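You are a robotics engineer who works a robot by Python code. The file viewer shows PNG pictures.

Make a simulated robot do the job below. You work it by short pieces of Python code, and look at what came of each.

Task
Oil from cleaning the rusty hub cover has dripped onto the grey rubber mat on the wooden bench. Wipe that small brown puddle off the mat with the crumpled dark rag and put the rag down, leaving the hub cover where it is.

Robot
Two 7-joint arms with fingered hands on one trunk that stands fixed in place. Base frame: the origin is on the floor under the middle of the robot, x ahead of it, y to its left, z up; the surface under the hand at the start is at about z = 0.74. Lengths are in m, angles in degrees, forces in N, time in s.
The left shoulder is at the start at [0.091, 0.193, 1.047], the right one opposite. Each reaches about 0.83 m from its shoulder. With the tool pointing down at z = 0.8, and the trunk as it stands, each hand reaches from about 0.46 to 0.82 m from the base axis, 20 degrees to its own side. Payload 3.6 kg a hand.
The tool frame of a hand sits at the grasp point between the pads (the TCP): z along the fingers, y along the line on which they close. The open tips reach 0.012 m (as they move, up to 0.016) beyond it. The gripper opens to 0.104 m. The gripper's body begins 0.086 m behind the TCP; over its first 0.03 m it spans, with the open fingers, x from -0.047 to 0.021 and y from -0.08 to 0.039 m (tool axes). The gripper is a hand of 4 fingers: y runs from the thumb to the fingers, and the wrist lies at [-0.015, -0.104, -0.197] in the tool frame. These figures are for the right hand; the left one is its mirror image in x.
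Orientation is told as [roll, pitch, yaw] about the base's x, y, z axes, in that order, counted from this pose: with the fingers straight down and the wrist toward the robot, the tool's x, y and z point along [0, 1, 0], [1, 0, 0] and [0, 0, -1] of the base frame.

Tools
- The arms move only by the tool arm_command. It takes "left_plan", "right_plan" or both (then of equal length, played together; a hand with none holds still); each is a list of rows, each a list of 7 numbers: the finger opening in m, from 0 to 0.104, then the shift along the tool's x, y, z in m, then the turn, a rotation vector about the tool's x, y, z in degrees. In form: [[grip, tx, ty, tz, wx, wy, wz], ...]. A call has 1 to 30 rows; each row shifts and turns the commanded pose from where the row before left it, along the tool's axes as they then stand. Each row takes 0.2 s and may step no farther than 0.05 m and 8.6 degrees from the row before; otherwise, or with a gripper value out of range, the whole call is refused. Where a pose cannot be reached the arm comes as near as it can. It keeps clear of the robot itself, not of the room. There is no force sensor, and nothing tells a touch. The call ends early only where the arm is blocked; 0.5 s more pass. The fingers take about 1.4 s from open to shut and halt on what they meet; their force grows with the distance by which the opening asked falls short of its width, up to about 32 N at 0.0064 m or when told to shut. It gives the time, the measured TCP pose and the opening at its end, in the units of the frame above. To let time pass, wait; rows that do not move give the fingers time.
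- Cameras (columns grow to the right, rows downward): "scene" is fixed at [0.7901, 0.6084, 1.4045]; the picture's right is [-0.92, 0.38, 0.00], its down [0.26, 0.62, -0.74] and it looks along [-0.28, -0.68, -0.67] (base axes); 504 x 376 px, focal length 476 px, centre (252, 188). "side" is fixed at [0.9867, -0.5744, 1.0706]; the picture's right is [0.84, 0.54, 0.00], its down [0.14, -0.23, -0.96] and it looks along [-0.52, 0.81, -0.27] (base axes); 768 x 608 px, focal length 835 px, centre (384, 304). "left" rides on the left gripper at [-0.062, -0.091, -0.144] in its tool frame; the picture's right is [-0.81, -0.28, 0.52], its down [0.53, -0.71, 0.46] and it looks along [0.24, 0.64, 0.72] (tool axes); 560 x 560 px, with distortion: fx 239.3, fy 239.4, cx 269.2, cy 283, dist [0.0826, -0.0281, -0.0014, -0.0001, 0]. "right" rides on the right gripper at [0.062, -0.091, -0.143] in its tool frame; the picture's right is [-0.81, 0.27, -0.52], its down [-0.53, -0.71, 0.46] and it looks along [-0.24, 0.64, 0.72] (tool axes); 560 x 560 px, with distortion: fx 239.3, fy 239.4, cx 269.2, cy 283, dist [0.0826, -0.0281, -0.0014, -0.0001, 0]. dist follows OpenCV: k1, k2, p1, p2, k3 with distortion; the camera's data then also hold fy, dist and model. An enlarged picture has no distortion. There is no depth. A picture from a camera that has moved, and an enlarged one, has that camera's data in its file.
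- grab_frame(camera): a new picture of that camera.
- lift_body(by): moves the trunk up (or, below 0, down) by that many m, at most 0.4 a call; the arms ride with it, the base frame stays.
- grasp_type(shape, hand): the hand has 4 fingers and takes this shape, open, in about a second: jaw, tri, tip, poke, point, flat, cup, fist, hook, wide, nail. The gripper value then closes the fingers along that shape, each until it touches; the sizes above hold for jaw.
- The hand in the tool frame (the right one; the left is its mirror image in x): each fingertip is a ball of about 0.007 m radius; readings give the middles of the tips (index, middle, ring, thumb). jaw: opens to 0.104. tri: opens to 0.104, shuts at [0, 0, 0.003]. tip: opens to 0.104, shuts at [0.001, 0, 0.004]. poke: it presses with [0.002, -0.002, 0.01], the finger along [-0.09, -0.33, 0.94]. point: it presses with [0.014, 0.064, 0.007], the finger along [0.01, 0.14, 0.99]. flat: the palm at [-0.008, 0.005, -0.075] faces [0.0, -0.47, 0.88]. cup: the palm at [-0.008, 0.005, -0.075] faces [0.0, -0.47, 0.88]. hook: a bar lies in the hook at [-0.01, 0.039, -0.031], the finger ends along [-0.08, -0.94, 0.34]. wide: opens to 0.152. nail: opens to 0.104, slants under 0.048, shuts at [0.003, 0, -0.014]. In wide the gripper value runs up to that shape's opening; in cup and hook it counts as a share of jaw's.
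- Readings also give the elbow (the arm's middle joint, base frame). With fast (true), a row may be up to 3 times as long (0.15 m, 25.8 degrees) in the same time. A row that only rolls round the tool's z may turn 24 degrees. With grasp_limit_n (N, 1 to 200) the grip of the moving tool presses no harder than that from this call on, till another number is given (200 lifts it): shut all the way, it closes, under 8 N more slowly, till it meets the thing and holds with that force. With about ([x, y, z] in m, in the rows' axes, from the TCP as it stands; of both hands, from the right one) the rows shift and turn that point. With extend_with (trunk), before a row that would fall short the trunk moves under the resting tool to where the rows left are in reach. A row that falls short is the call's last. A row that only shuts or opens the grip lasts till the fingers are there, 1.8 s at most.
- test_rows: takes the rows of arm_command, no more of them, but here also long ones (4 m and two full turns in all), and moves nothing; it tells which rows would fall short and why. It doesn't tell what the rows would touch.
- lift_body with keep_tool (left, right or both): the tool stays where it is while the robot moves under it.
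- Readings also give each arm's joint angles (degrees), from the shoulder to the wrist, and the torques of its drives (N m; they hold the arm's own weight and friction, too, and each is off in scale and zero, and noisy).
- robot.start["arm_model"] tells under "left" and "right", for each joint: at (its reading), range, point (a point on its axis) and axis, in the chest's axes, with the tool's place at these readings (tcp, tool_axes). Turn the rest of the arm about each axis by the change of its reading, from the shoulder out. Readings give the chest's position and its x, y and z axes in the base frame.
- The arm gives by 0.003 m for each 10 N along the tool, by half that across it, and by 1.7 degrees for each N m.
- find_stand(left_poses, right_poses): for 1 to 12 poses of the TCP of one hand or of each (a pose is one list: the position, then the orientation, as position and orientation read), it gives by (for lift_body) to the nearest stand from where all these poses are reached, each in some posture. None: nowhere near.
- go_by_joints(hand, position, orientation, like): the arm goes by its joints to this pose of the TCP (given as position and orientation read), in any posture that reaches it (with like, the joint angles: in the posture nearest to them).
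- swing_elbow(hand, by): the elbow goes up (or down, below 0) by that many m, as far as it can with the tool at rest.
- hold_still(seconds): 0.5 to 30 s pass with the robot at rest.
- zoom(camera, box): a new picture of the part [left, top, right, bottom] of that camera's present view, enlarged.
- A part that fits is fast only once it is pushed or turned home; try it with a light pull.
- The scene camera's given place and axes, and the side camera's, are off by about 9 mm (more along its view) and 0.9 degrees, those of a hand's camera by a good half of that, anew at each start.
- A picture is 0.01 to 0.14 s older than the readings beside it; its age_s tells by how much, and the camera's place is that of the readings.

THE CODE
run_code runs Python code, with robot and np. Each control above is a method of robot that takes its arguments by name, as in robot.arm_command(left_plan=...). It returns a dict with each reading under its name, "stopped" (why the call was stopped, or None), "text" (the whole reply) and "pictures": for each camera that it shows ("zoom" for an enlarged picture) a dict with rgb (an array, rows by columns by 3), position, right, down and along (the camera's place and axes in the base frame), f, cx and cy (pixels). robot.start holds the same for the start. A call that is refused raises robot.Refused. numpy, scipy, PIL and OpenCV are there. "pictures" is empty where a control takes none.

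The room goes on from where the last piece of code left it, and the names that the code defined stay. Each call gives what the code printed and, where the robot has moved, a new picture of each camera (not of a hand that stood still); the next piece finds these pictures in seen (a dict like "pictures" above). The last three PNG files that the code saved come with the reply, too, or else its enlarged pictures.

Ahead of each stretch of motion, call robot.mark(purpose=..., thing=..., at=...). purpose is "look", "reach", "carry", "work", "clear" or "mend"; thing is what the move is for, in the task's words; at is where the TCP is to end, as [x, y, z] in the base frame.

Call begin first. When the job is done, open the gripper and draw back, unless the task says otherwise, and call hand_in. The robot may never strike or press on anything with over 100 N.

Request:
begin()

```text
The code runs in /workdir/runs/start0.
clock: 0.0
left_position: [0.5034, 0.3367, 1.0164]
left_orientation: [0.0, -0.1, -0.1]
left_grip_width: 0.1035
left_shape: jaw
left_fingertips: [[-0.0065, 0.0578, 0.0026], [0.0117, 0.0589, 0.0046], [0.0282, 0.0598, -0.0003], [0.0, -0.0591, 0.0019]]
left_joint angles: [94.0, 54.5, -9.4, 112.0, 63.0, -115.1, 25.7]
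left_joint torques: [7.91, 2.98, 6.66, 1.77, -0.18, 0.55, -0.15]
left_elbow: [0.2639, 0.4408, 0.9732]
right_position: [0.5647, -0.0876, 1.0526]
right_orientation: [0.0, 0.1, 0.0]
right_grip_width: 0.1038
right_shape: jaw
right_fingertips: [[0.0059, 0.0581, 0.0034], [-0.0111, 0.0586, 0.0038], [-0.0277, 0.0591, 0.0008], [0.0002, -0.059, 0.0023]]
right_joint angles: [131.8, 30.1, -59.5, 99.8, -114.6, 106.7, -121.2]
right_joint torques: [14.01, -1.52, 4.51, -1.79, -0.39, -0.54, 0.08]
right_elbow: [0.3706, -0.3271, 1.0928]
trunk travel left (down, up): [-0.275, 0.261]
chest position: [0.0743, -0.0009, 1.0589]
chest axes: [[0.8142, -0.0002, -0.5806], [0.0002, 1.0, 0.0], [0.5806, -0.0001, 0.8142]]
at 0 s; pictures: scene, right, left, side
```

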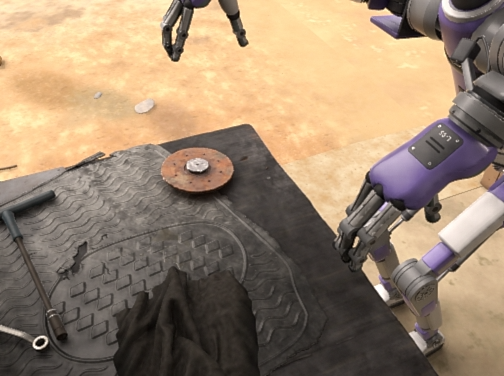

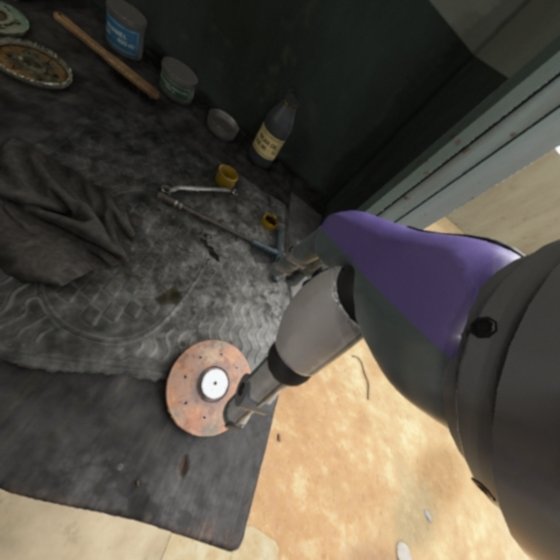

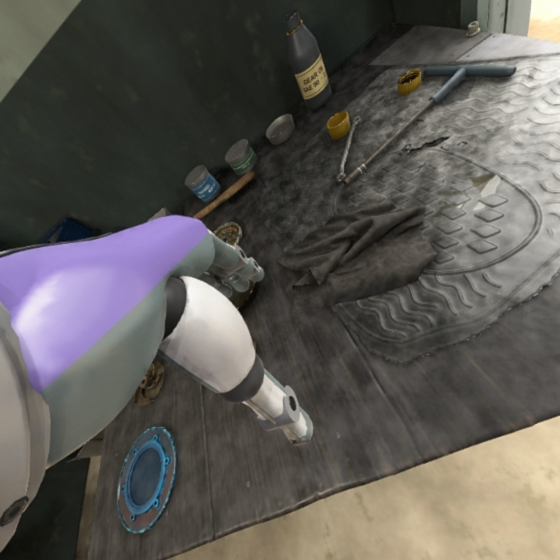

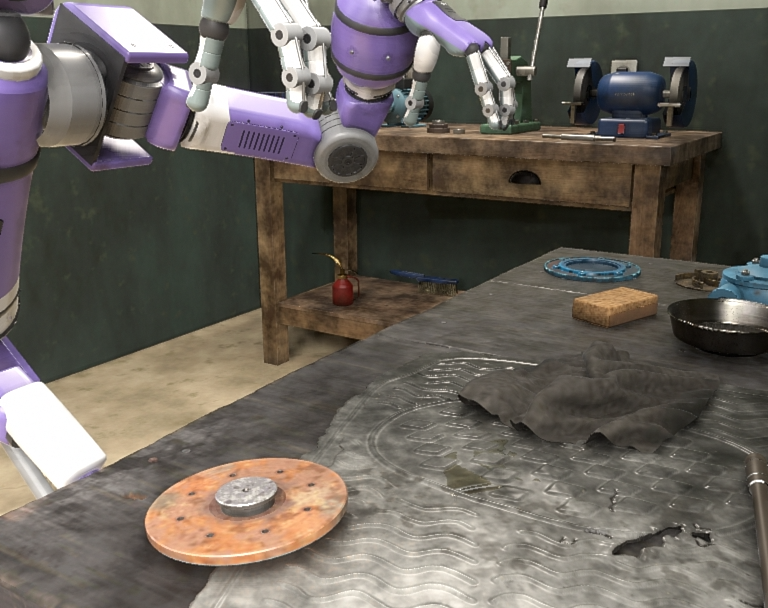

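```python
import pprint
st=robot.start
print(st.keys())
for k,v in st['pictures'].items():
    print(k,{a:b for a,b in v.items() if a!='rgb'})
pprint.pprint(st['arm_model'])
z1=robot.zoom(camera='side',box=[400,420,560,540])
z2=robot.zoom(camera='scene',box=[90,190,290,376])
z3=robot.zoom(camera='right',box=[110,240,230,360])
```

```text
dict_keys(['stopped', 'text', 'clock', 'left_position', 'left_orientation', 'left_grip_width', 'left_shape', 'left_fingertips', 'left_joint angles', 'left_joint torques', 'left_elbow', 'right_position', 'right_orientation', 'right_grip_width', 'right_shape', 'right_fingertips', 'right_joint angles', 'right_joint torques', 'right_elbow', 'trunk travel left (down, up)', 'chest position', 'chest axes', 'pictures', 'arm_model'])
scene {'position': array([0.7901, 0.6084, 1.4045]), 'right': array([-0.9243,  0.3817,  0.    ]), 'down': array([ 0.257 ,  0.6225, -0.7392]), 'along': array([-0.2821, -0.6833, -0.6735]), 'f': 475.7, 'cx': 252.0, 'cy': 188.0, 'age_s': 0.092}
right {'position': array([ 0.4736, -0.0253,  1.1957]), 'right': array([ 0.275 , -0.8114,  0.5159]), 'down': array([-0.7136, -0.5318, -0.456 ]), 'along': array([ 0.6443, -0.2428, -0.7252]), 'f': 239.3, 'cx': 269.2, 'cy': 283.0, 'fy': 239.4, 'dist': array([ 0.0826, -0.0281, -0.0014, -0.0001,  0.    ]), 'model': 'radial', 'age_s': 0.049}
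left {'position': array([0.4128, 0.2736, 1.1614]), 'right': array([-0.2759, -0.81  , -0.5175]), 'down': array([-0.714 ,  0.5331, -0.4538]), 'along': array([ 0.6434,  0.2442, -0.7255]), 'f': 239.3, 'cx': 269.2, 'cy': 283.0, 'fy': 239.4, 'dist': array([ 0.0826, -0.0281, -0.0014, -0.0001,  0.    ]), 'model': 'radial', 'age_s': 0.028}
side {'position': array([ 0.9867, -0.5744,  1.0706]), 'right': array([0.8442, 0.536 , 0.    ]), 'down': array([ 0.1431, -0.2255, -0.9637]), 'along': array([-0.5165,  0.8136, -0.2671]), 'f': 835.2, 'cx': 384.0, 'cy': 304.0, 'age_s': 0.056}
{'left': {'at': [94.01, 54.48, -9.39, 112.02, 62.97, -115.07, 25.71],
          'axis': [[0.0, -1.0, 0.0],
                   [-0.07, 0.0, 0.9975],
                   [-0.5796, -0.8139, -0.0407],
                   [0.8125, -0.5732, -0.1065],
                   [0.1585, 0.393, -0.9058],
                   [-0.1306, -0.901, -0.4138],
                   [-0.9537, 0.0001, 0.3009]],
          'point': [[0.02, 0.1246, 0.0],
                    [0.02, 0.1926, 0.0],
                    [0.0743, 0.2688, 0.0038],
                    [0.2027, 0.4438, 0.0417],
                    [0.2044, 0.4285, 0.1371],
                    [0.1734, 0.3516, 0.3145],
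                    [0.2258, 0.3516, 0.2979]],
          'range': [[-66.0, 170.0],
                    [-23.0, 147.0],
                    [-147.0, 147.0],
                    [2.0, 144.0],
                    [-164.0, 164.0],
                    [-115.0, 115.0],
                    [-172.0, 172.0]],
          'slides': [False, False, False, False, False, False, False],
          'tcp': [0.3729, 0.3366, 0.2145],
          'tool_axes': [[0.0001, 1.0, 0.0],
                        [0.8142, -0.0001, 0.5805],
                        [0.5805, -0.0001, -0.8142]]},
 'right': {'at': [131.81, 30.13, -59.53, 99.77, -114.59, 106.69, -121.15],
           'axis': [[0.0, -1.0, 0.0],
                    [0.6667, 0.0, -0.7453],
                    [0.6446, -0.502, 0.5766],
                    [-0.7643, -0.4386, 0.4726],
                    [-0.1249, 0.8198, 0.5588],
                    [-0.2571, 0.5173, -0.8163],
                    [0.9538, -0.0002, -0.3006]],
           'point': [[0.02, -0.1246, 0.0],
                     [0.02, -0.1926, 0.0],
                     [0.0803, -0.2396, 0.054],
                     [0.2207, -0.3275, 0.1993],
                     [0.2276, -0.2627, 0.2707],
                     [0.2032, -0.1021, 0.3802],
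                     [0.2556, -0.1021, 0.3636]],
           'range': [[-66.0, 170.0],
                     [-23.0, 147.0],
                     [-147.0, 147.0],
                     [2.0, 144.0],
                     [-164.0, 164.0],
                     [-115.0, 115.0],
                     [-172.0, 172.0]],
           'slides': [False, False, False, False, False, False, False],
           'tcp': [0.4027, -0.0872, 0.2803],
           'tool_axes': [[0.0002, 1.0, -0.0001],
                         [0.814, -0.0001, 0.5808],
                         [0.5808, -0.0002, -0.814]]}}
at 0 s; pictures: 002_zoom.png, 003_zoom.png, 004_zoom.png
```

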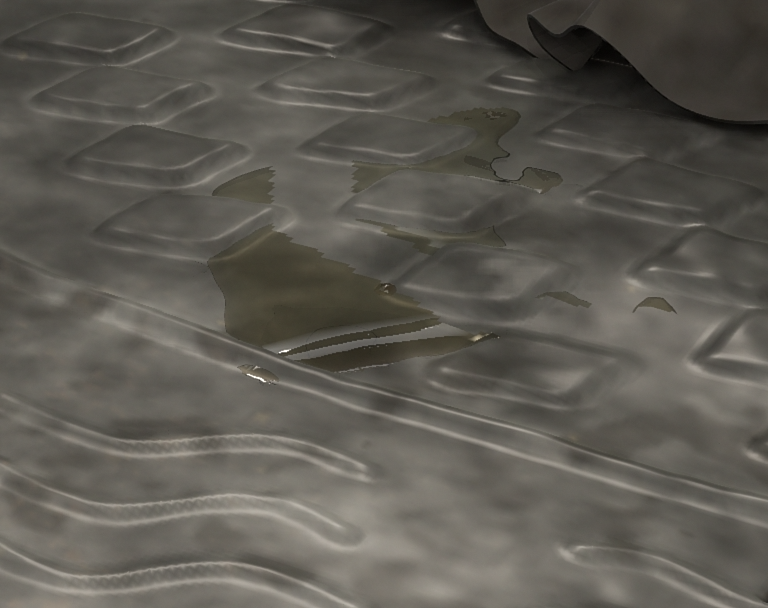

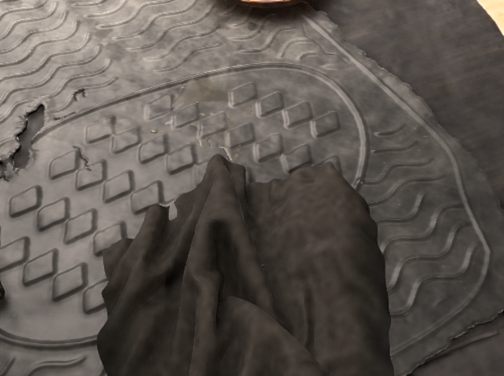

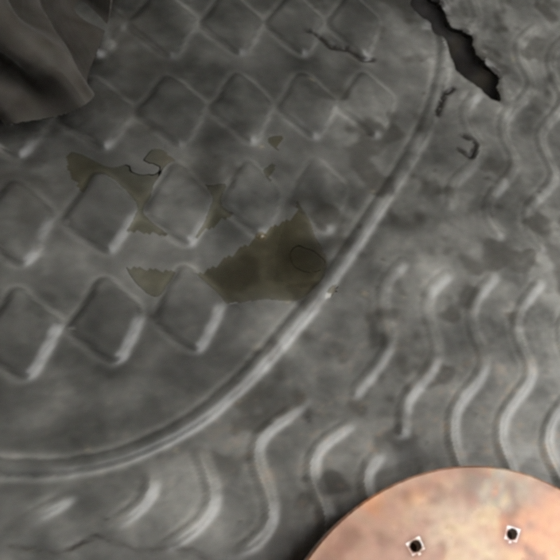

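```python
import cv2
from PIL import Image
def ray(p,u,v):
    if 'dist' in p and p['dist'] is not None and np.any(p['dist']):
        K=np.array([[p['f'],0,p['cx']],[0,p.get('fy',p['f']),p['cy']],[0,0,1]])
        x,y=cv2.undistortPoints(np.array([[[u,v]]],float),K,np.array(p['dist']))[0,0]
    else:
        x=(u-p['cx'])/p['f'];y=(v-p['cy'])/p.get('fy',p['f'])
    d=x*np.array(p['right'])+y*np.array(p['down'])+np.array(p['along'])
    return np.array(p['position']),d/np.linalg.norm(d)
def onz(p,u,v,z):
    o,d=ray(p,u,v);return o+d*(z-o[2])/d[2]
def proj(p,X):
    X=np.atleast_2d(np.array(X,float))-np.array(p['position'])
    c=np.stack([X@p['right'],X@p['down'],X@p['along']],-1)
    x=c[:,0]/c[:,2];y=c[:,1]/c[:,2]
    if 'dist' in p and p['dist'] is not None and np.any(p['dist']):
        k1,k2,p1,p2,k3=p['dist'];r2=x*x+y*y
        f=1+k1*r2+k2*r2**2+k3*r2**3
        x,y=x*f+2*p1*x*y+p2*(r2+2*x*x),y*f+p1*(r2+2*y*y)+2*p2*x*y
    return np.stack([p['cx']+p['f']*x,p['cy']+p.get('fy',p['f'])*y],-1)
def tri(*obs):
    A=np.zeros((3,3));b=np.zeros(3);rs=[]
    for p,u,v in obs:
        o,d=ray(p,u,v);M=np.eye(3)-np.outer(d,d);A+=M;b+=M@o;rs.append((o,M))
    X=np.linalg.solve(A,b)
    return X.round(4),[round(float(np.linalg.norm(M@(X-o))),4) for o,M in rs]
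def ortho(p,x0,x1,y0,y1,z,res=0.0005,gain=1.0):
    # up = +x, left=+y
    xs=np.arange(x1,x0,-res);ys=np.arange(y1,y0,-res)
    XX,YY=np.meshgrid(xs,ys,indexing='ij')
    P=np.stack([XX.ravel(),YY.ravel(),np.full(XX.size,z)],-1)
    uv=proj(p,P).reshape(XX.shape+(2,)).astype(np.float32)
    im=cv2.remap(np.ascontiguousarray(p['rgb']),uv[...,0],uv[...,1],cv2.INTER_CUBIC)
    im=np.clip(im.astype(float)*gain,0,255).astype(np.uint8)
    return im
def grid(im,x0,x1,y0,y1,res,step=0.05):
    im=im.copy()
    for x in np.arange(np.ceil(x0/step)*step,x1,step):
        r=int((x1-x)/res);cv2.line(im,(0,r),(12,r),(255,255,0),1);cv2.putText(im,'%.2f'%x,(14,r+4),0,0.4,(255,255,0),1)
        for y in np.arange(np.ceil(y0/step)*step,y1,step):
            c=int((y1-y)/res);cv2.drawMarker(im,(c,r),(0,255,255),cv2.MARKER_CROSS,5,1)
    for y in np.arange(np.ceil(y0/step)*step,y1,step):
        c=int((y1-y)/res);cv2.putText(im,'%.2f'%y,(c-15,12),0,0.4,(255,255,0),1)
    return im
P0=st['pictures']
zs=robot.zoom(camera='side',box=[440,310,740,490])['pictures']['zoom']
zr=robot.zoom(camera='right',box=[0,110,200,310])['pictures']['zoom']
zl=robot.zoom(camera='left',box=[260,140,520,400])['pictures']['zoom']
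for n,z in (('a',zs),('b',zr),('c',zl)):
    Image.fromarray(np.clip(255*(z['rgb']/255.)**0.65,0,255).astype(np.uint8)).save(n+'.png')
    print({a:b for a,b in z.items() if a!='rgb'})
```

```text
{'position': array([ 0.9867, -0.5744,  1.0706]), 'right': array([0.8442, 0.536 , 0.    ]), 'down': array([ 0.1431, -0.2255, -0.9637]), 'along': array([-0.5165,  0.8136, -0.2671]), 'f': 2138.2, 'cx': -143.4, 'cy': 58.2, 'age_s': 0.056}
{'position': array([ 0.4736, -0.0253,  1.1957]), 'right': array([ 0.275 , -0.8114,  0.5159]), 'down': array([-0.7136, -0.5318, -0.456 ]), 'along': array([ 0.6443, -0.2428, -0.7252]), 'f': 694.6, 'cx': 745.8, 'cy': 482.2, 'age_s': 0.049}
{'position': array([0.4128, 0.2736, 1.1614]), 'right': array([-0.2759, -0.81  , -0.5175]), 'down': array([-0.714 ,  0.5331, -0.4538]), 'along': array([ 0.6434,  0.2442, -0.7255]), 'f': 527.0, 'cx': 28.1, 'cy': 306.3, 'age_s': 0.028}
at 0 s; pictures: a.png, b.png, c.png
```

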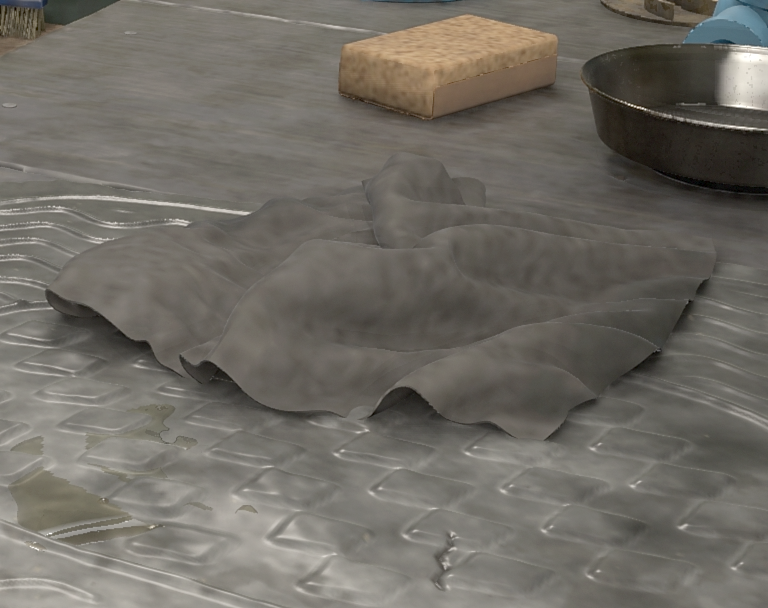

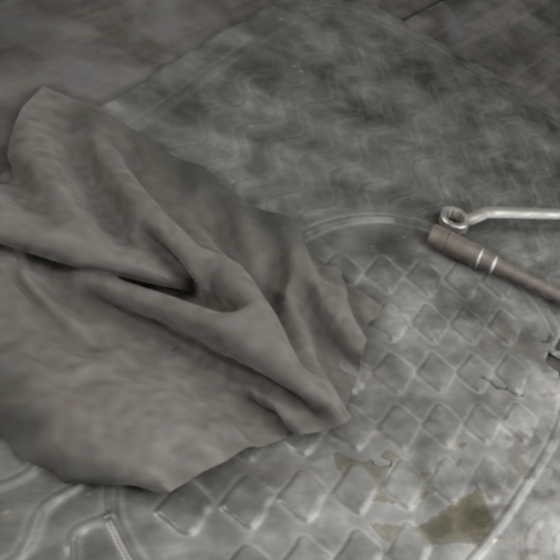

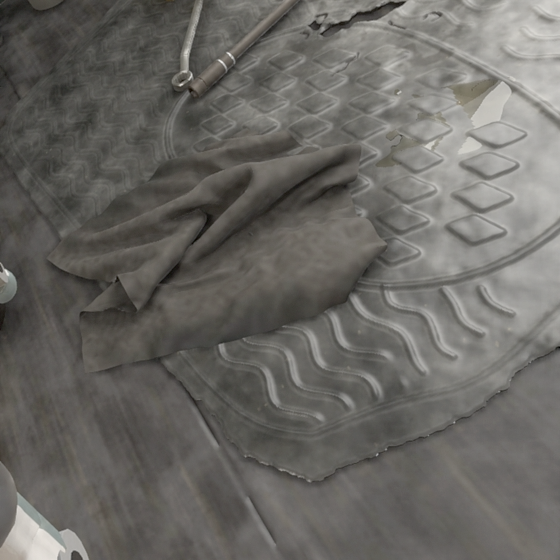

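```python
print('corner',tri((zr,167,492),(zl,387,245),(zs,47,290)))
print('tip',tri((zr,348,417),(zl,360,143),(zs,180,356)))
print('pud',tri((zr,478,488),(zl,455,87),(zs,131,520)))
print('ring',tri((zr,454,216),(zl,182,79)))
print('corner far',tri((zr,46,86),(zl,47,259),(zs,714,243)))
print('hub',tri((P0['right'],215,383),(P0['side'],245,489),(P0['scene'],197,163)))
box=(0.45,0.95,-0.3,0.35)
def gam(im,g=0.65): return np.clip(255*(im/255.)**g,0,255).astype(np.uint8)
ims=[grid(gam(ortho(P0[k],*box,0.745,0.001)),*box,0.001) for k in ('scene','side','right','left')]
Image.fromarray(np.vstack([np.hstack(ims[:2]),np.hstack(ims[2:])])).save('o.png')
```

```text
corner (array([0.6258, 0.1316, 0.7584]), [0.0031, 0.0035, 0.0021])
tip (array([0.7097, 0.0883, 0.7684]), [0.0067, 0.001, 0.0072])
pud (array([0.7273, 0.0014, 0.7456]), [0.0063, 0.0044, 0.0029])
ring (array([0.923 , 0.1439, 0.7641]), [0.0013, 0.0013])
corner far (array([0.83  , 0.3758, 0.7416]), [0.0029, 0.0023, 0.0012])
hub (array([ 0.5966, -0.148 ,  0.7685]), [0.0062, 0.0038, 0.0061])
at 0 s; pictures: o.png
```

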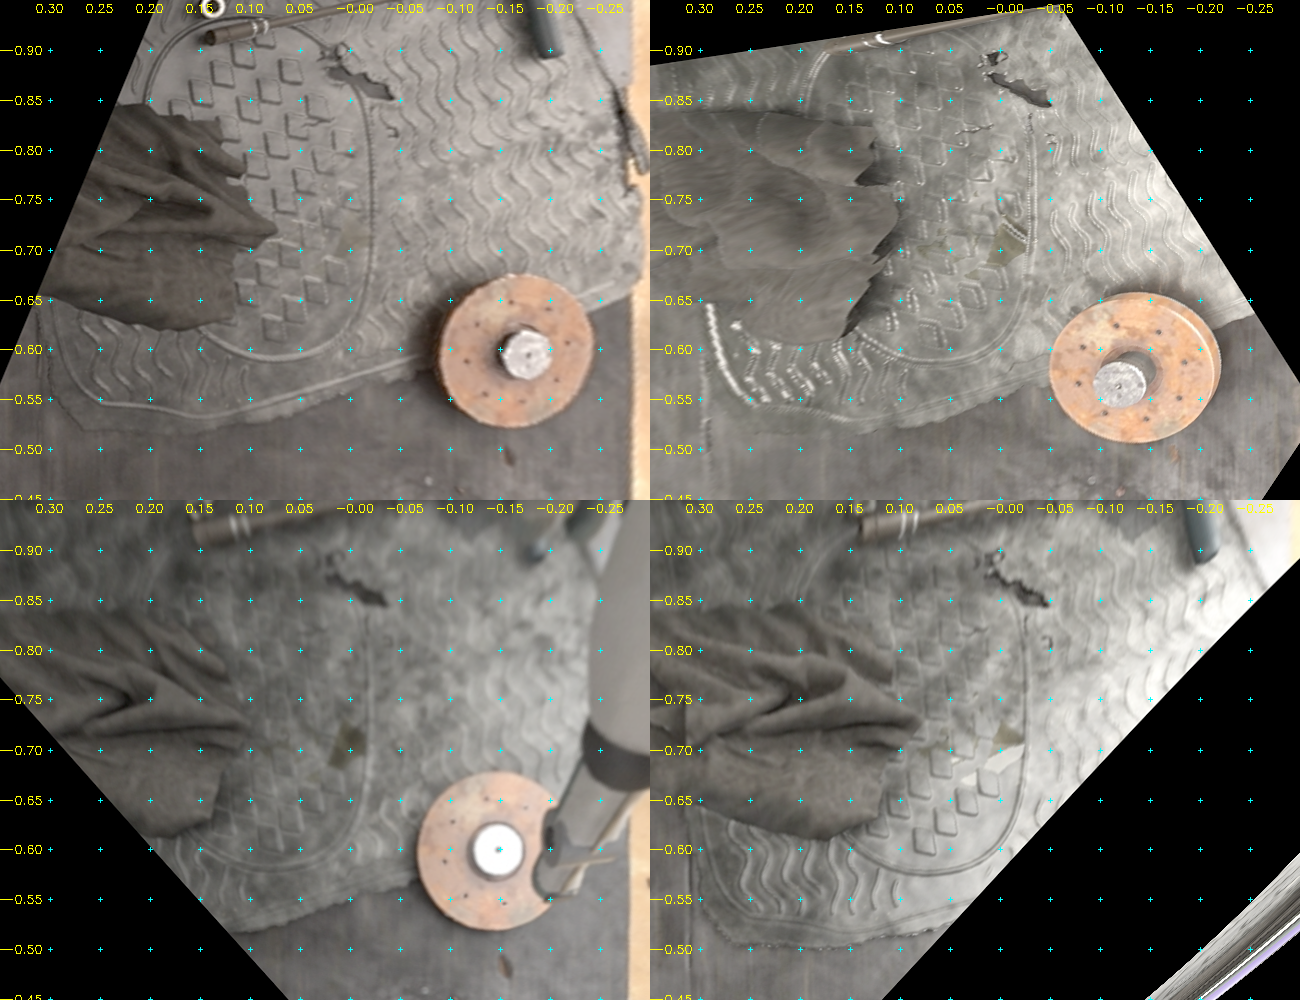

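```python
def zm(cam,box): return robot.zoom(camera=cam,box=[int(b) for b in box])['pictures']['zoom']
zr2=zm('right',[20,160,150,290])
zl2=zm('left',[300,170,440,310])
zsc=zm('scene',[105,256,265,376])
zlp=zm('left',[425,140,525,240])
zrp=z3['pictures']['zoom']; zsp=z1['pictures']['zoom']
box=(0.58,0.88,0.05,0.40)
ims=[grid(gam(ortho(p,*box,0.77,0.0005),0.6),*box,0.0005) for p in (zr,zl,zsc,zs)]
Image.fromarray(np.vstack([np.hstack(ims[:2]),np.hstack(ims[2:])])).save('o.png')
box=(0.63,0.80,-0.07,0.13)
ims=[grid(gam(ortho(p,*box,0.745,0.0003),0.8),*box,0.0003,0.02) for p in (zrp,zlp,zsp,z2['pictures']['zoom'])]
Image.fromarray(np.vstack([np.hstack(ims[:2]),np.hstack(ims[2:])])).save('o2.png')
```

```text
at 0 s; pictures: o.png, o2.png
```

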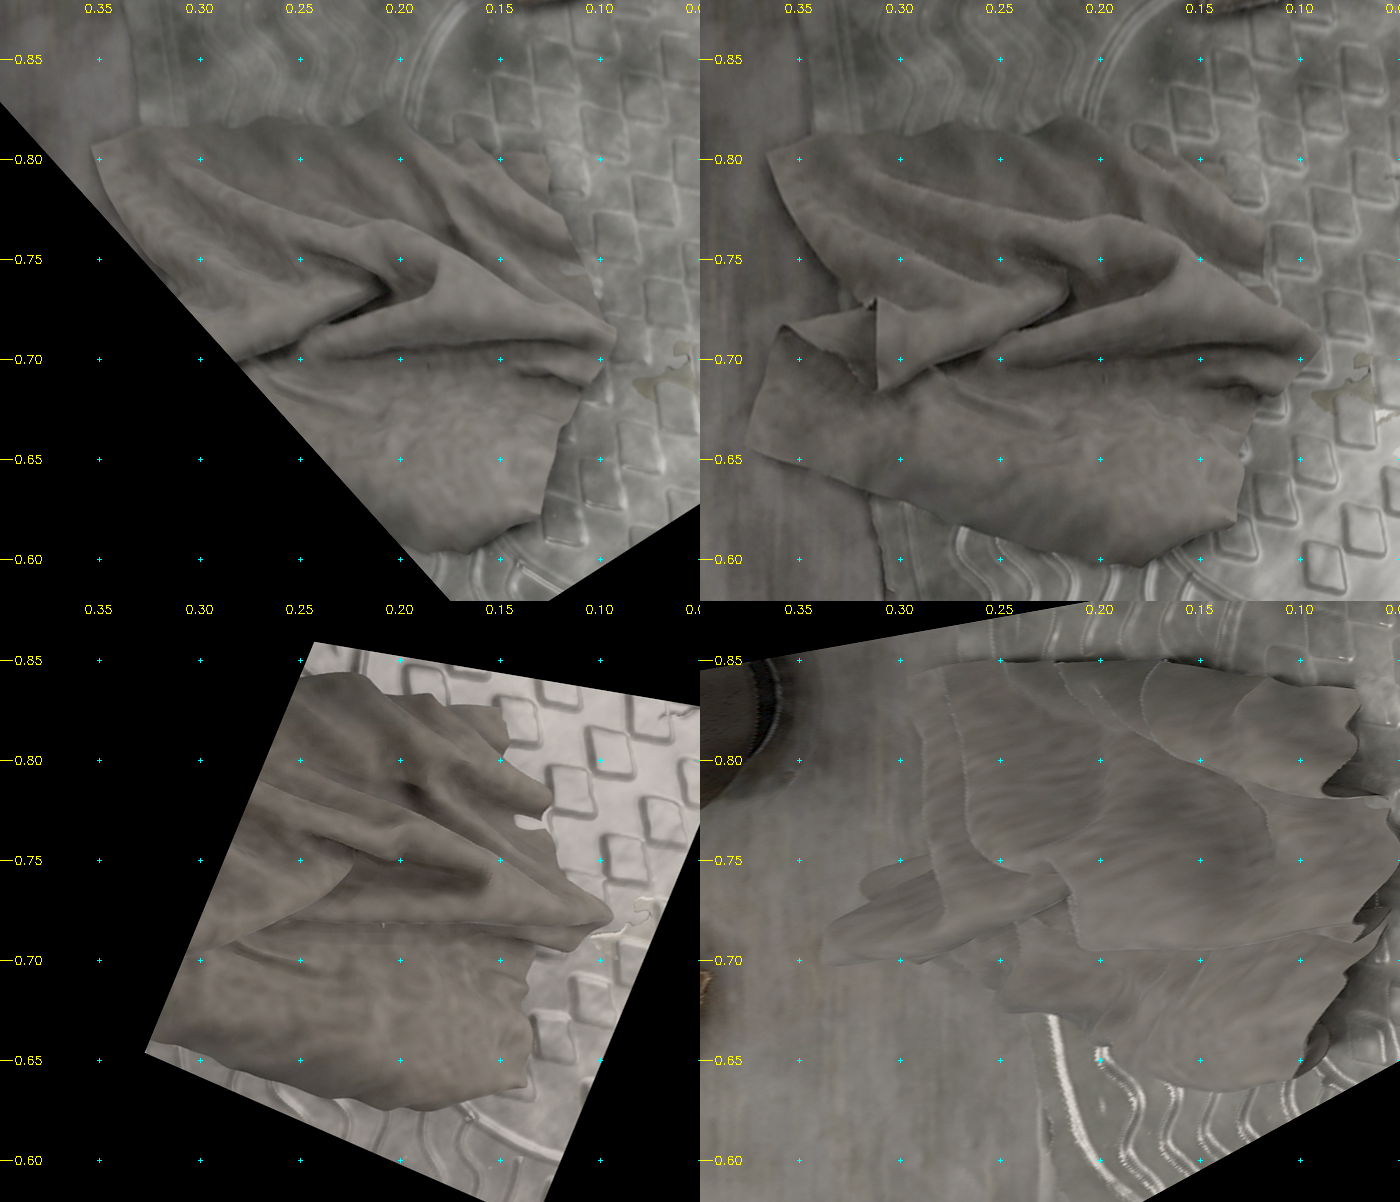

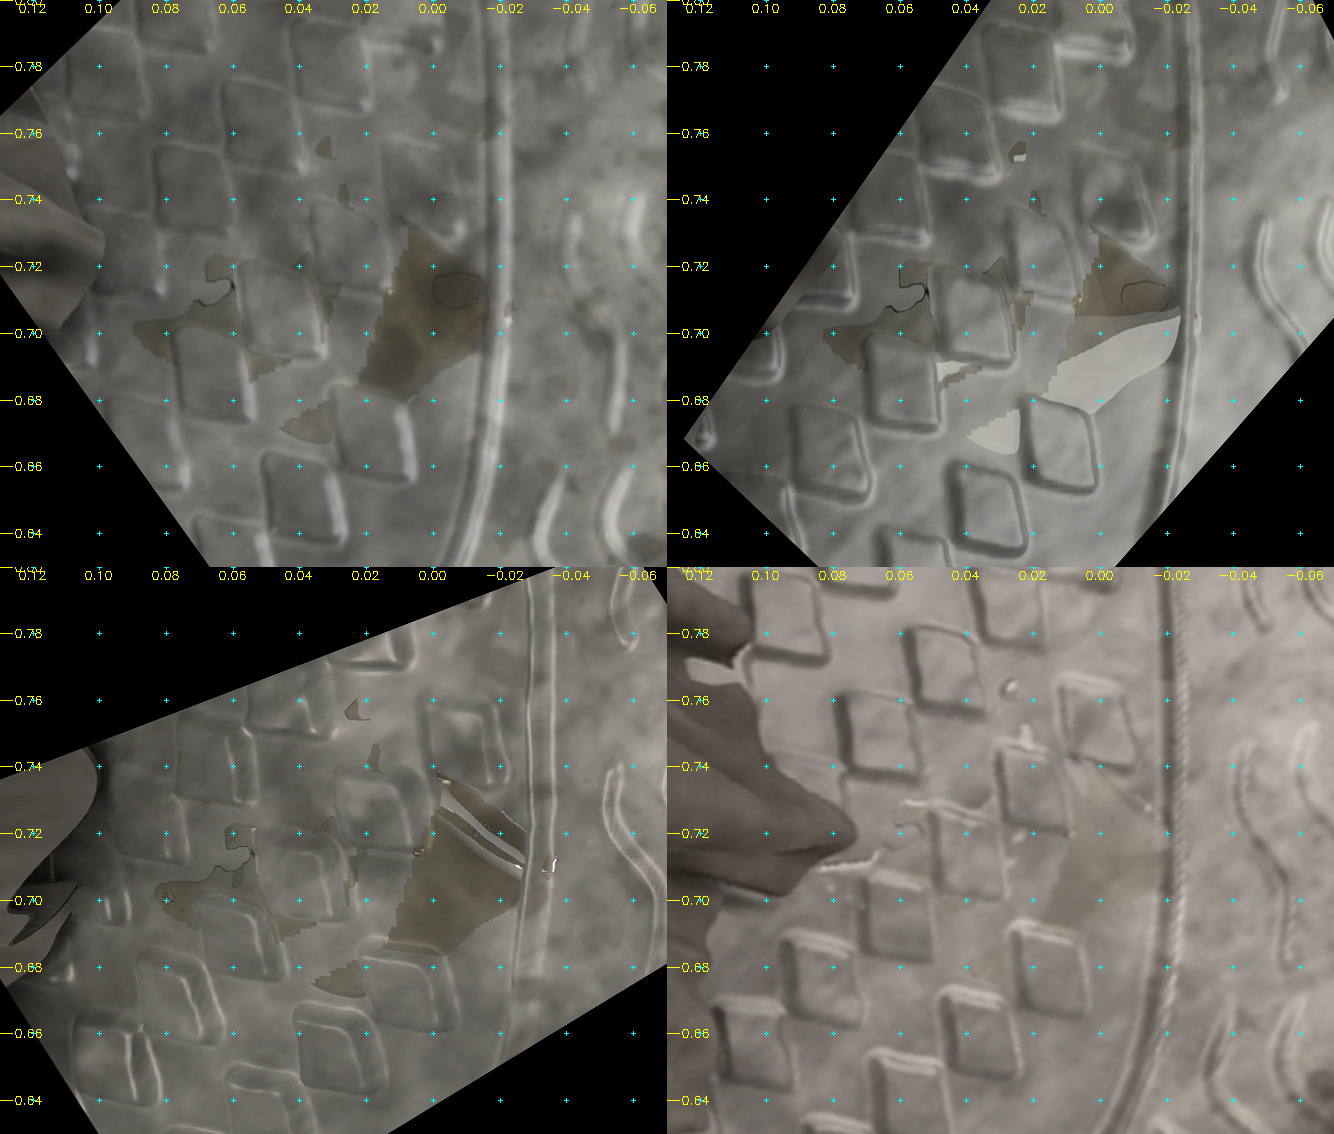

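```python
from scipy.spatial.transform import Rotation as Rot
R0=np.array([[0,1,0],[1,0,0],[0,0,-1.]]).T
def Rof(o): return Rot.from_euler('xyz',o,degrees=True).as_matrix()@R0
cmd={'p':np.array(st['left_position'],float),'R':Rof(st['left_orientation'])}
def rows_for(poses,p=None,R=None):
    p=cmd['p'].copy() if p is None else p;R=cmd['R'].copy() if R is None else R
    rows=[]
    for g,q,Q in poses:
        t=R.T@(np.array(q)-p);w=Rot.from_matrix(R.T@Q).as_rotvec(degrees=True)
        rows.append([float(g),*map(float,t),*map(float,w)]);p=np.array(q,float);R=Q
    return rows,p,R
def line(p0,R0_,p1,R1,n,g,ease=True):
    out=[];rv=Rot.from_matrix(R0_.T@R1).as_rotvec()
    for i in range(1,n+1):
        s=i/n
        if ease: s=0.5*s+0.5*(3*s*s-2*s**3)
        out.append((g,np.array(p0)+(np.array(p1)-np.array(p0))*s,R0_@Rot.from_rotvec(rv*s).as_matrix()))
    return out
def show(r):
    for k in ('stopped','clock','left_position','left_orientation','left_grip_width','left_fingertips','left_joint angles','left_joint torques','left_elbow','chest position'): print(k,r.get(k))
def play(poses,**kw):
    rows,p,R=rows_for(poses)
    r=robot.arm_command(left_plan=rows,**kw)
    cmd['p']=p;cmd['R']=R
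    show(r);print('cmd',p.round(4),'err',(np.array(r['left_position'])-p).round(4))
    return r
Rd=Rof([0,0,0])
poses=[(0.104,q,Rd) for q in ([0.735,0.175,0.84],[0.735,0.175,0.757],[0.735,0.15,0.79],[0.76,0.09,0.755],[0.77,-0.03,0.755],[0.66,-0.03,0.755],[0.66,0.09,0.755],[0.71,0.03,0.9],[0.735,0.2,0.8])]
rows,_,_=rows_for(poses)
print(robot.test_rows(left_plan=rows)['text'])
```

```text
left hand would fall short: row 5 (row 5: the arm is stretched; short by 0.036 m and 0.0 degrees; another posture of the arm reaches the last pose; with extend_with the robot looks for a place from which the rows are in reach)
left fingertips at the last pose, as now bent (base frame): [[0.792, 0.194, 0.797], [0.793, 0.211, 0.796], [0.794, 0.228, 0.8], [0.675, 0.2, 0.798]]
at 0 s; pictures: scene, side
```

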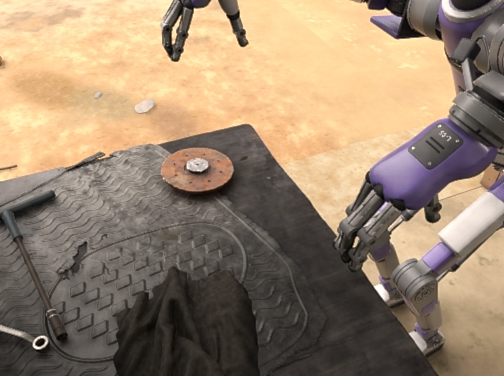

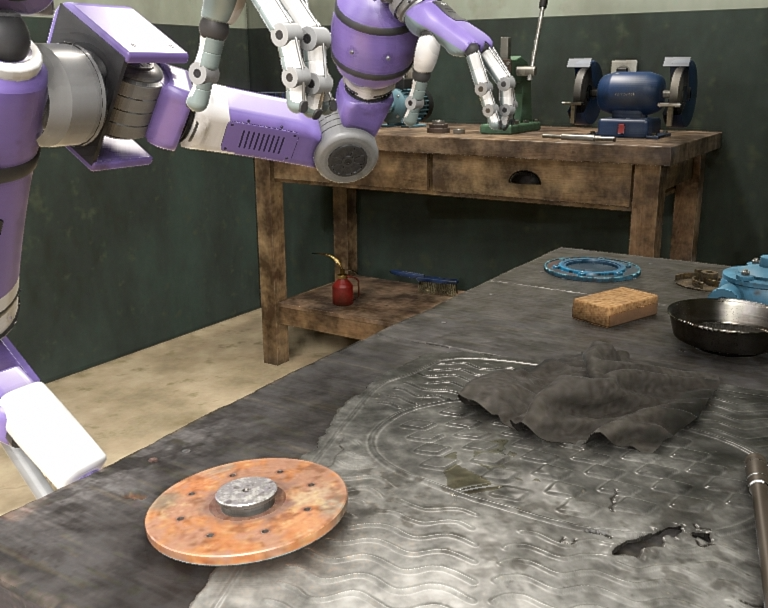

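```python
for o in ([0,0,-15],[0,0,-25],[0,0,-35],[0,-8,-20]):
    Q=Rof(o)
    for pts in ([[0.735,0.175,0.84],[0.735,0.175,0.757],[0.76,0.09,0.755],[0.765,0.02,0.755],[0.75,-0.03,0.755],[0.77,-0.03,0.755],[0.66,-0.03,0.755],[0.66,0.09,0.755],[0.71,0.03,0.9],[0.735,0.2,0.8]],):
        rows,_,_=rows_for([(0.104,q,Q) for q in pts])
        print(o,robot.test_rows(left_plan=rows)['text'].split('\n')[0])
print(robot.find_stand(left_poses=[[0.735,0.175,0.757,0,0,-15],[0.78,-0.04,0.755,0,0,-15],[0.66,-0.03,0.755,0,0,-15]])['text'])
```

```text
[0, 0, -15] left hand would fall short: row 6 (row 6: the arm is stretched; short by 0.015 m and 0.0 degrees; another posture of the arm reaches the last pose; with extend_with the robot looks for a place from which the rows are in reach)
[0, 0, -25] left hand would fall short: row 6 (row 6: the arm is stretched; short by 0.019 m and 0.0 degrees; another posture of the arm reaches the last pose; with extend_with the robot looks for a place from which the rows are in reach)
[0, 0, -35] left hand would fall short: row 4, 5, 6 (row 4: the arm is stretched; short by 0.042 m and 0.0 degrees; another posture of the arm reaches the last pose; with extend_with the robot looks for a place from which the rows are in reach)
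[0, -8, -20] every row is in reach
by: None
at 0 s; pictures: scene, side
```

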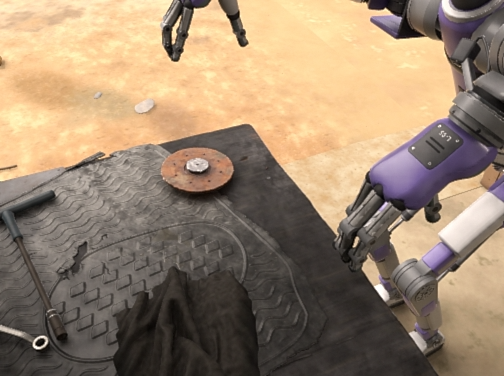

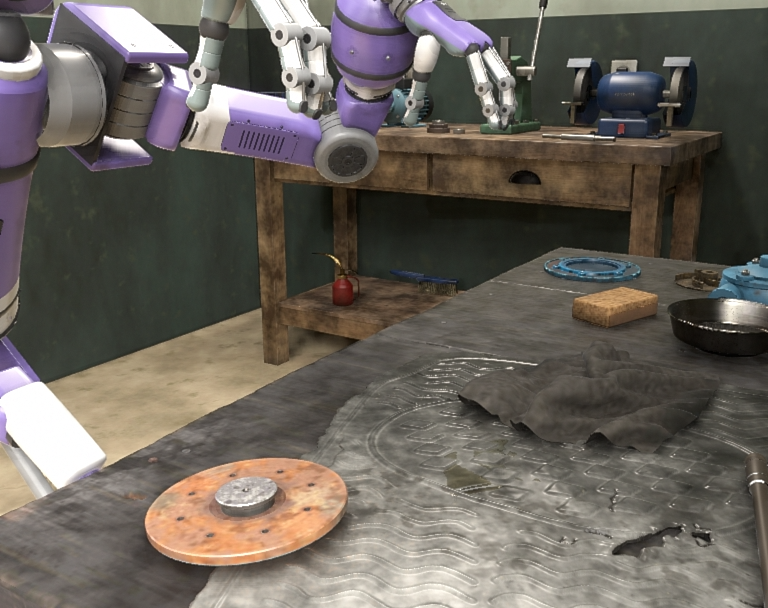

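```python
Rg=Rof([0,0,-15])
robot.mark(purpose='reach',thing='crumpled dark rag',at=[0.735,0.175,0.83])
r=play(line(cmd['p'],cmd['R'],[0.735,0.175,0.83],Rg,11,0.104))
```

```text
stopped None
clock 2.7
left_position [0.7339, 0.1749, 0.8303]
left_orientation [0.0, 0.0, -14.9]
left_grip_width 0.1035
left_fingertips [[-0.0065, 0.0578, 0.0026], [0.0117, 0.0589, 0.0046], [0.0282, 0.0598, -0.0003], [0.0, -0.0591, 0.0019]]
left_joint angles [101.8, 22.8, -40.9, 61.1, 45.6, -72.9, 6.3]
left_joint torques [12.9, 0.46, 7.19, 6.2, -0.03, 0.65, -0.11]
left_elbow [0.3696, 0.2958, 0.9481]
chest position [0.0743, -0.0009, 1.0588]
cmd [0.735 0.175 0.83 ] err [-0.0011 -0.0001  0.0003]
at 3 s; pictures: scene, left, side
```

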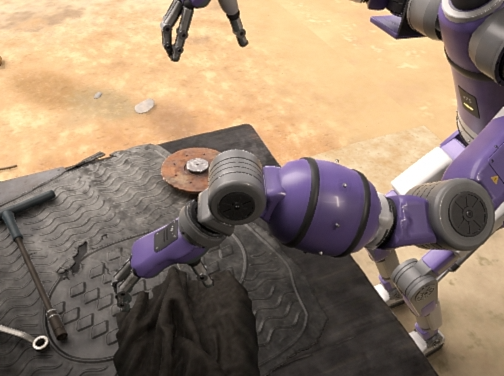

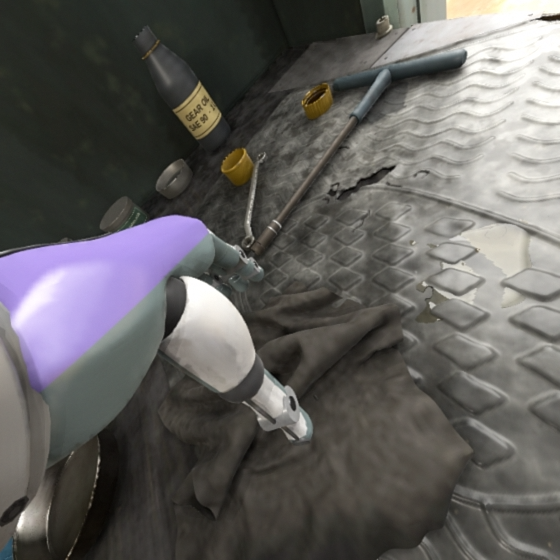

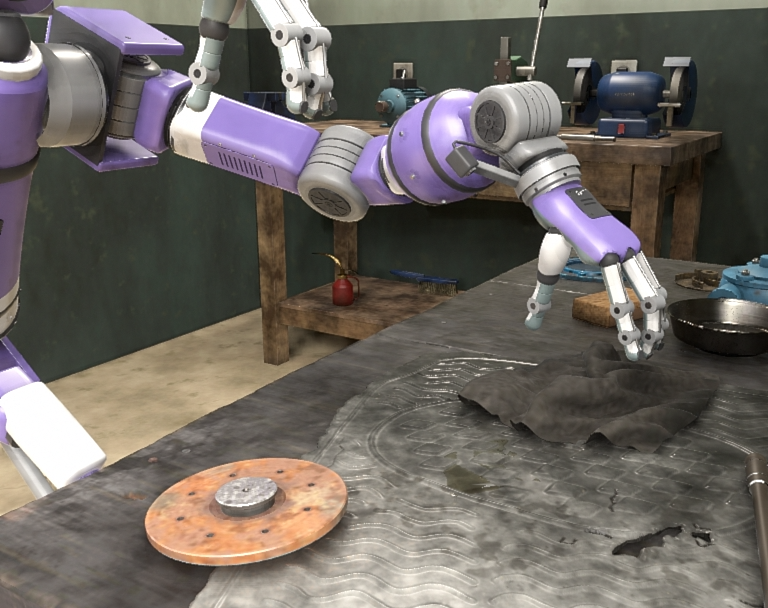

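```python
S1=dict(seen)
zlp2=zm('left',[390,180,560,350])
zs2=zm('side',[500,270,700,430])
box=(0.63,0.80,-0.07,0.13)
ims=[grid(gam(ortho(p,*box,0.745,0.0003),0.8),*box,0.0003,0.02) for p in (zlp,zlp2)]
Image.fromarray(np.hstack(ims)).save('o2.png')
def tips(r,h='left'):
    return np.array(r[h+'_position'])+np.array(r[h+'_fingertips'])@Rof(r[h+'_orientation']).T
im=zs2['rgb'].copy()
for u,v in proj(zs2,tips(r)): cv2.circle(im,(int(u),int(v)),4,(255,0,0),1)
Image.fromarray(im).save('a.png')
Image.fromarray(zlp2['rgb']).save('b.png')
print(tips(r),proj(zs2,tips(r)))
```

```text
[[0.78808517 0.15375628 0.8277    ]
 [0.793828   0.17106148 0.8257    ]
 [0.79894043 0.18677526 0.8306    ]
 [0.67678717 0.19009655 0.8284    ]] [[493.04008884 302.37654237]
 [537.10374504 295.01854647]
 [577.88665903 262.49922678]
 [118.48048453 191.66791882]]
at 3 s; pictures: o2.png, a.png, b.png
```

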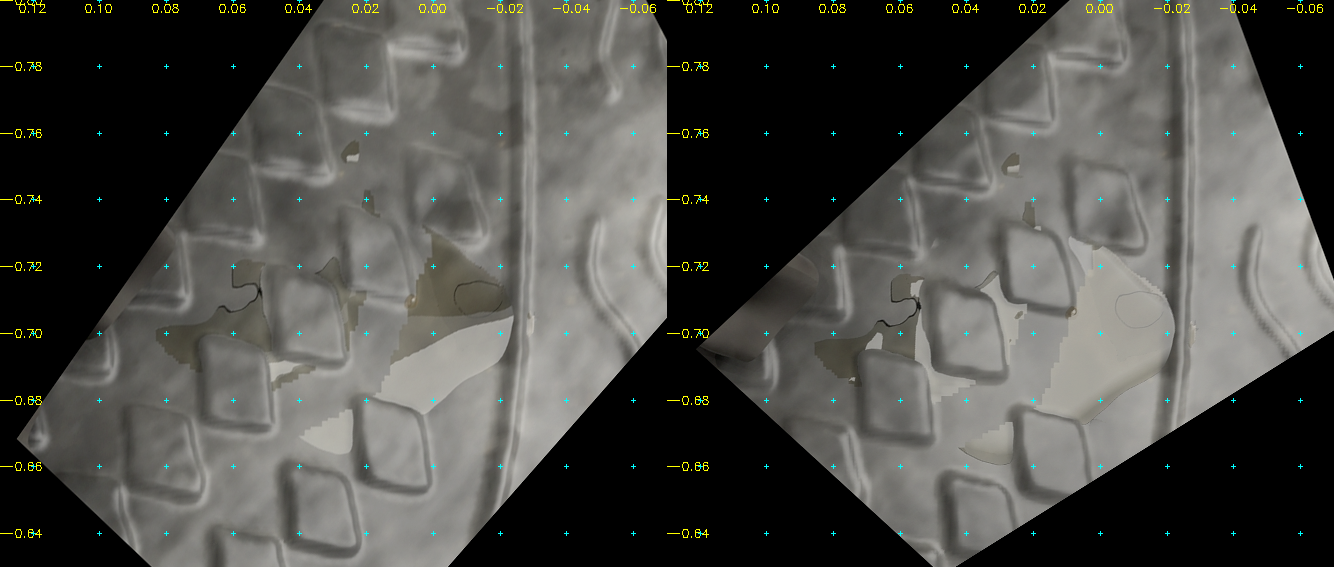

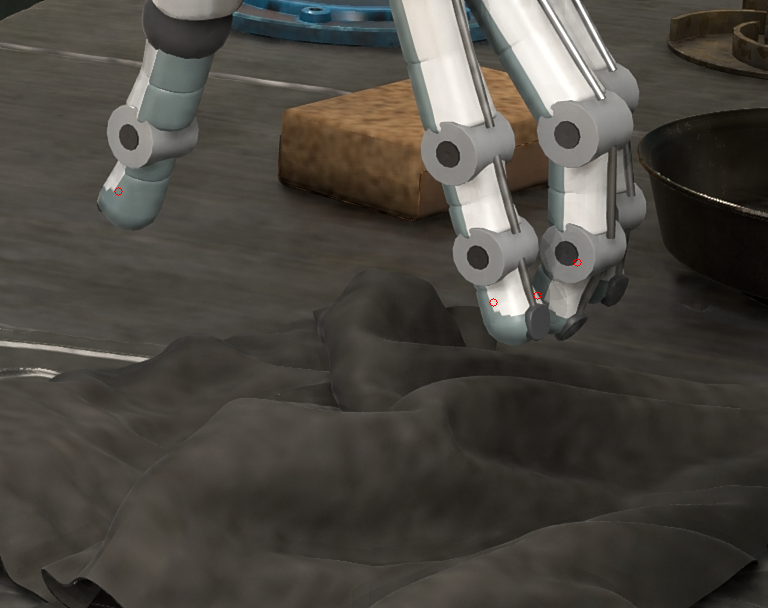

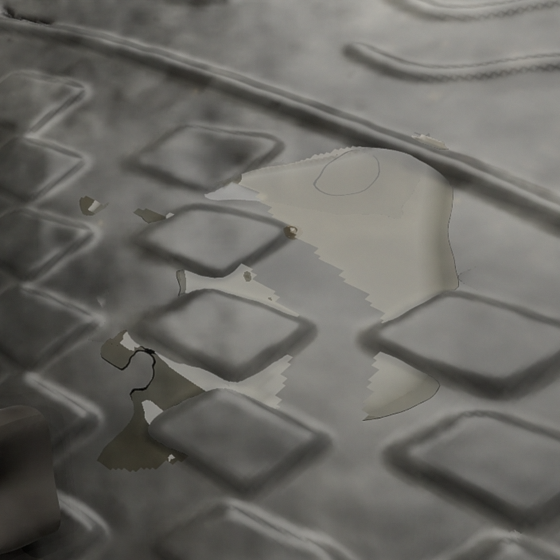

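```python
from scipy.optimize import least_squares
obs={'G':{'l1':(0.710,0.0063),'l2':(0.7065,0.0083),'r':(0.7125,0.0135),'s':(0.714,0.004),'c':(0.720,0.0093)},
'D':{'l1':(0.7545,0.0245),'l2':(0.751,0.0265),'r':(0.7555,0.0325),'s':(0.757,0.023),'c':(0.7635,0.027)},
'T':{'l1':(0.700,0.083),'l2':(0.6965,0.0855),'r':(0.7015,0.09),'s':(0.7035,0.0835)},
'U':{'l1':(0.669,0.040),'l2':(0.666,0.042),'r':(0.6715,0.0465),'s':(0.6765,0.036)},
'V':{'l1':(0.702,-0.029),'l2':(0.6995,-0.028),'r':(0.705,-0.023),'s':(0.7105,-0.0355)}}
cams={'l1':zlp,'l2':zlp2,'r':zrp,'s':zsp,'c':z2['pictures']['zoom']}
grp={'l1':0,'l2':0,'r':1,'s':2,'c':3};sg=[(0.003,0.3),(0.003,0.3),(0.006,0.55),(0.006,0.55)]
def adj(p,x):
    M=np.stack([p['right'],p['down'],p['along']],1);q=dict(p)
    q['position']=p['position']+M@x[:3];M=M@Rot.from_rotvec(x[3:],degrees=True).as_matrix()
    q['right'],q['down'],q['along']=M.T;return q
names=list(obs);T=tips(r)
def res(x):
    e=[]
    for g in range(4): e+=list(x[6*g:6*g+3]/sg[g][0])+list(x[6*g+3:6*g+6]/sg[g][1])
    for i,n in enumerate(names):
        X=[x[25+2*i],x[26+2*i],x[24]]
        for c,xy in obs[n].items():
            uv=proj(cams[c],[*xy,0.745])[0];g=grp[c]
            e+=list((onz(adj(cams[c],x[6*g:6*g+6]),*uv,x[24])-X)[:2]/0.001)
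    q=adj(zs2,x[12:18])
    e+=list((proj(q,T[0])[0]-[506,317])/5)+list((proj(q,T[3])[0]-[130,200])/5)
    return np.array(e)
x0=np.r_[np.zeros(24),0.745,np.ravel([obs[n]['l2'] for n in names])]
s=least_squares(res,x0,x_scale=np.r_[np.tile([.003]*3+[.3]*3,4),[.003]*11])
C=np.linalg.inv(s.jac.T@s.jac)
print(s.x[24],np.sqrt(C[24,24]),s.cost,s.x[25:].reshape(-1,2).round(4),s.x[:24].reshape(4,6).round(4))
CAL={'left':s.x[0:6],'right':s.x[6:12],'side':s.x[12:18],'scene':s.x[18:24]}
```

```text
0.7464810038545964 0.001568446404620903 16.04895069415798 [[ 0.7076  0.0109]
 [ 0.7512  0.029 ]
 [ 0.6975  0.0874]
 [ 0.6679  0.0436]
 [ 0.7011 -0.0257]] [[-1.700e-03 -1.000e-03  2.000e-03 -3.325e-01  1.137e-01  1.090e-02]
 [ 5.000e-04  2.100e-03 -4.000e-04 -1.989e-01  2.970e-02 -2.540e-02]
 [ 1.200e-03 -1.130e-02  6.400e-03 -4.173e-01 -1.455e-01  9.126e-01]
 [ 4.000e-03 -9.000e-04  7.000e-04  1.569e-01  5.073e-01 -9.740e-02]]
at 3 s; pictures: none, as the robot has not moved
```

```python
robot.mark(purpose='reach',thing='crumpled dark rag',at=[0.735,0.175,0.762])
q=np.array([0.735,0.175,0.762])
r=play(line(cmd['p'],Rg,q,Rg,5,0.104)+[(0.0,q,Rg)])
zs3=zm('side',[440,290,740,500])
```

```text
stopped None
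clock 4.8
left_position [0.734, 0.1763, 0.7619]
left_orientation [0.0, 0.1, -15.0]
left_grip_width 0.0871
left_fingertips [[-0.0063, 0.0489, 0.005], [0.012, 0.0513, 0.0038], [0.027, 0.0507, 0.0001], [0.0001, -0.0509, 0.0032]]
left_joint angles [96.0, 21.6, -41.2, 57.5, 43.8, -65.1, 4.4]
left_joint torques [12.96, 0.69, 6.59, 6.35, 0.09, 0.54, -0.17]
left_elbow [0.3611, 0.2882, 0.9202]
chest position [0.0743, -0.0009, 1.0588]
cmd [0.735 0.175 0.762] err [-0.001   0.0013 -0.0001]
at 5 s; pictures: scene, left, side, 025_zoom.png
```

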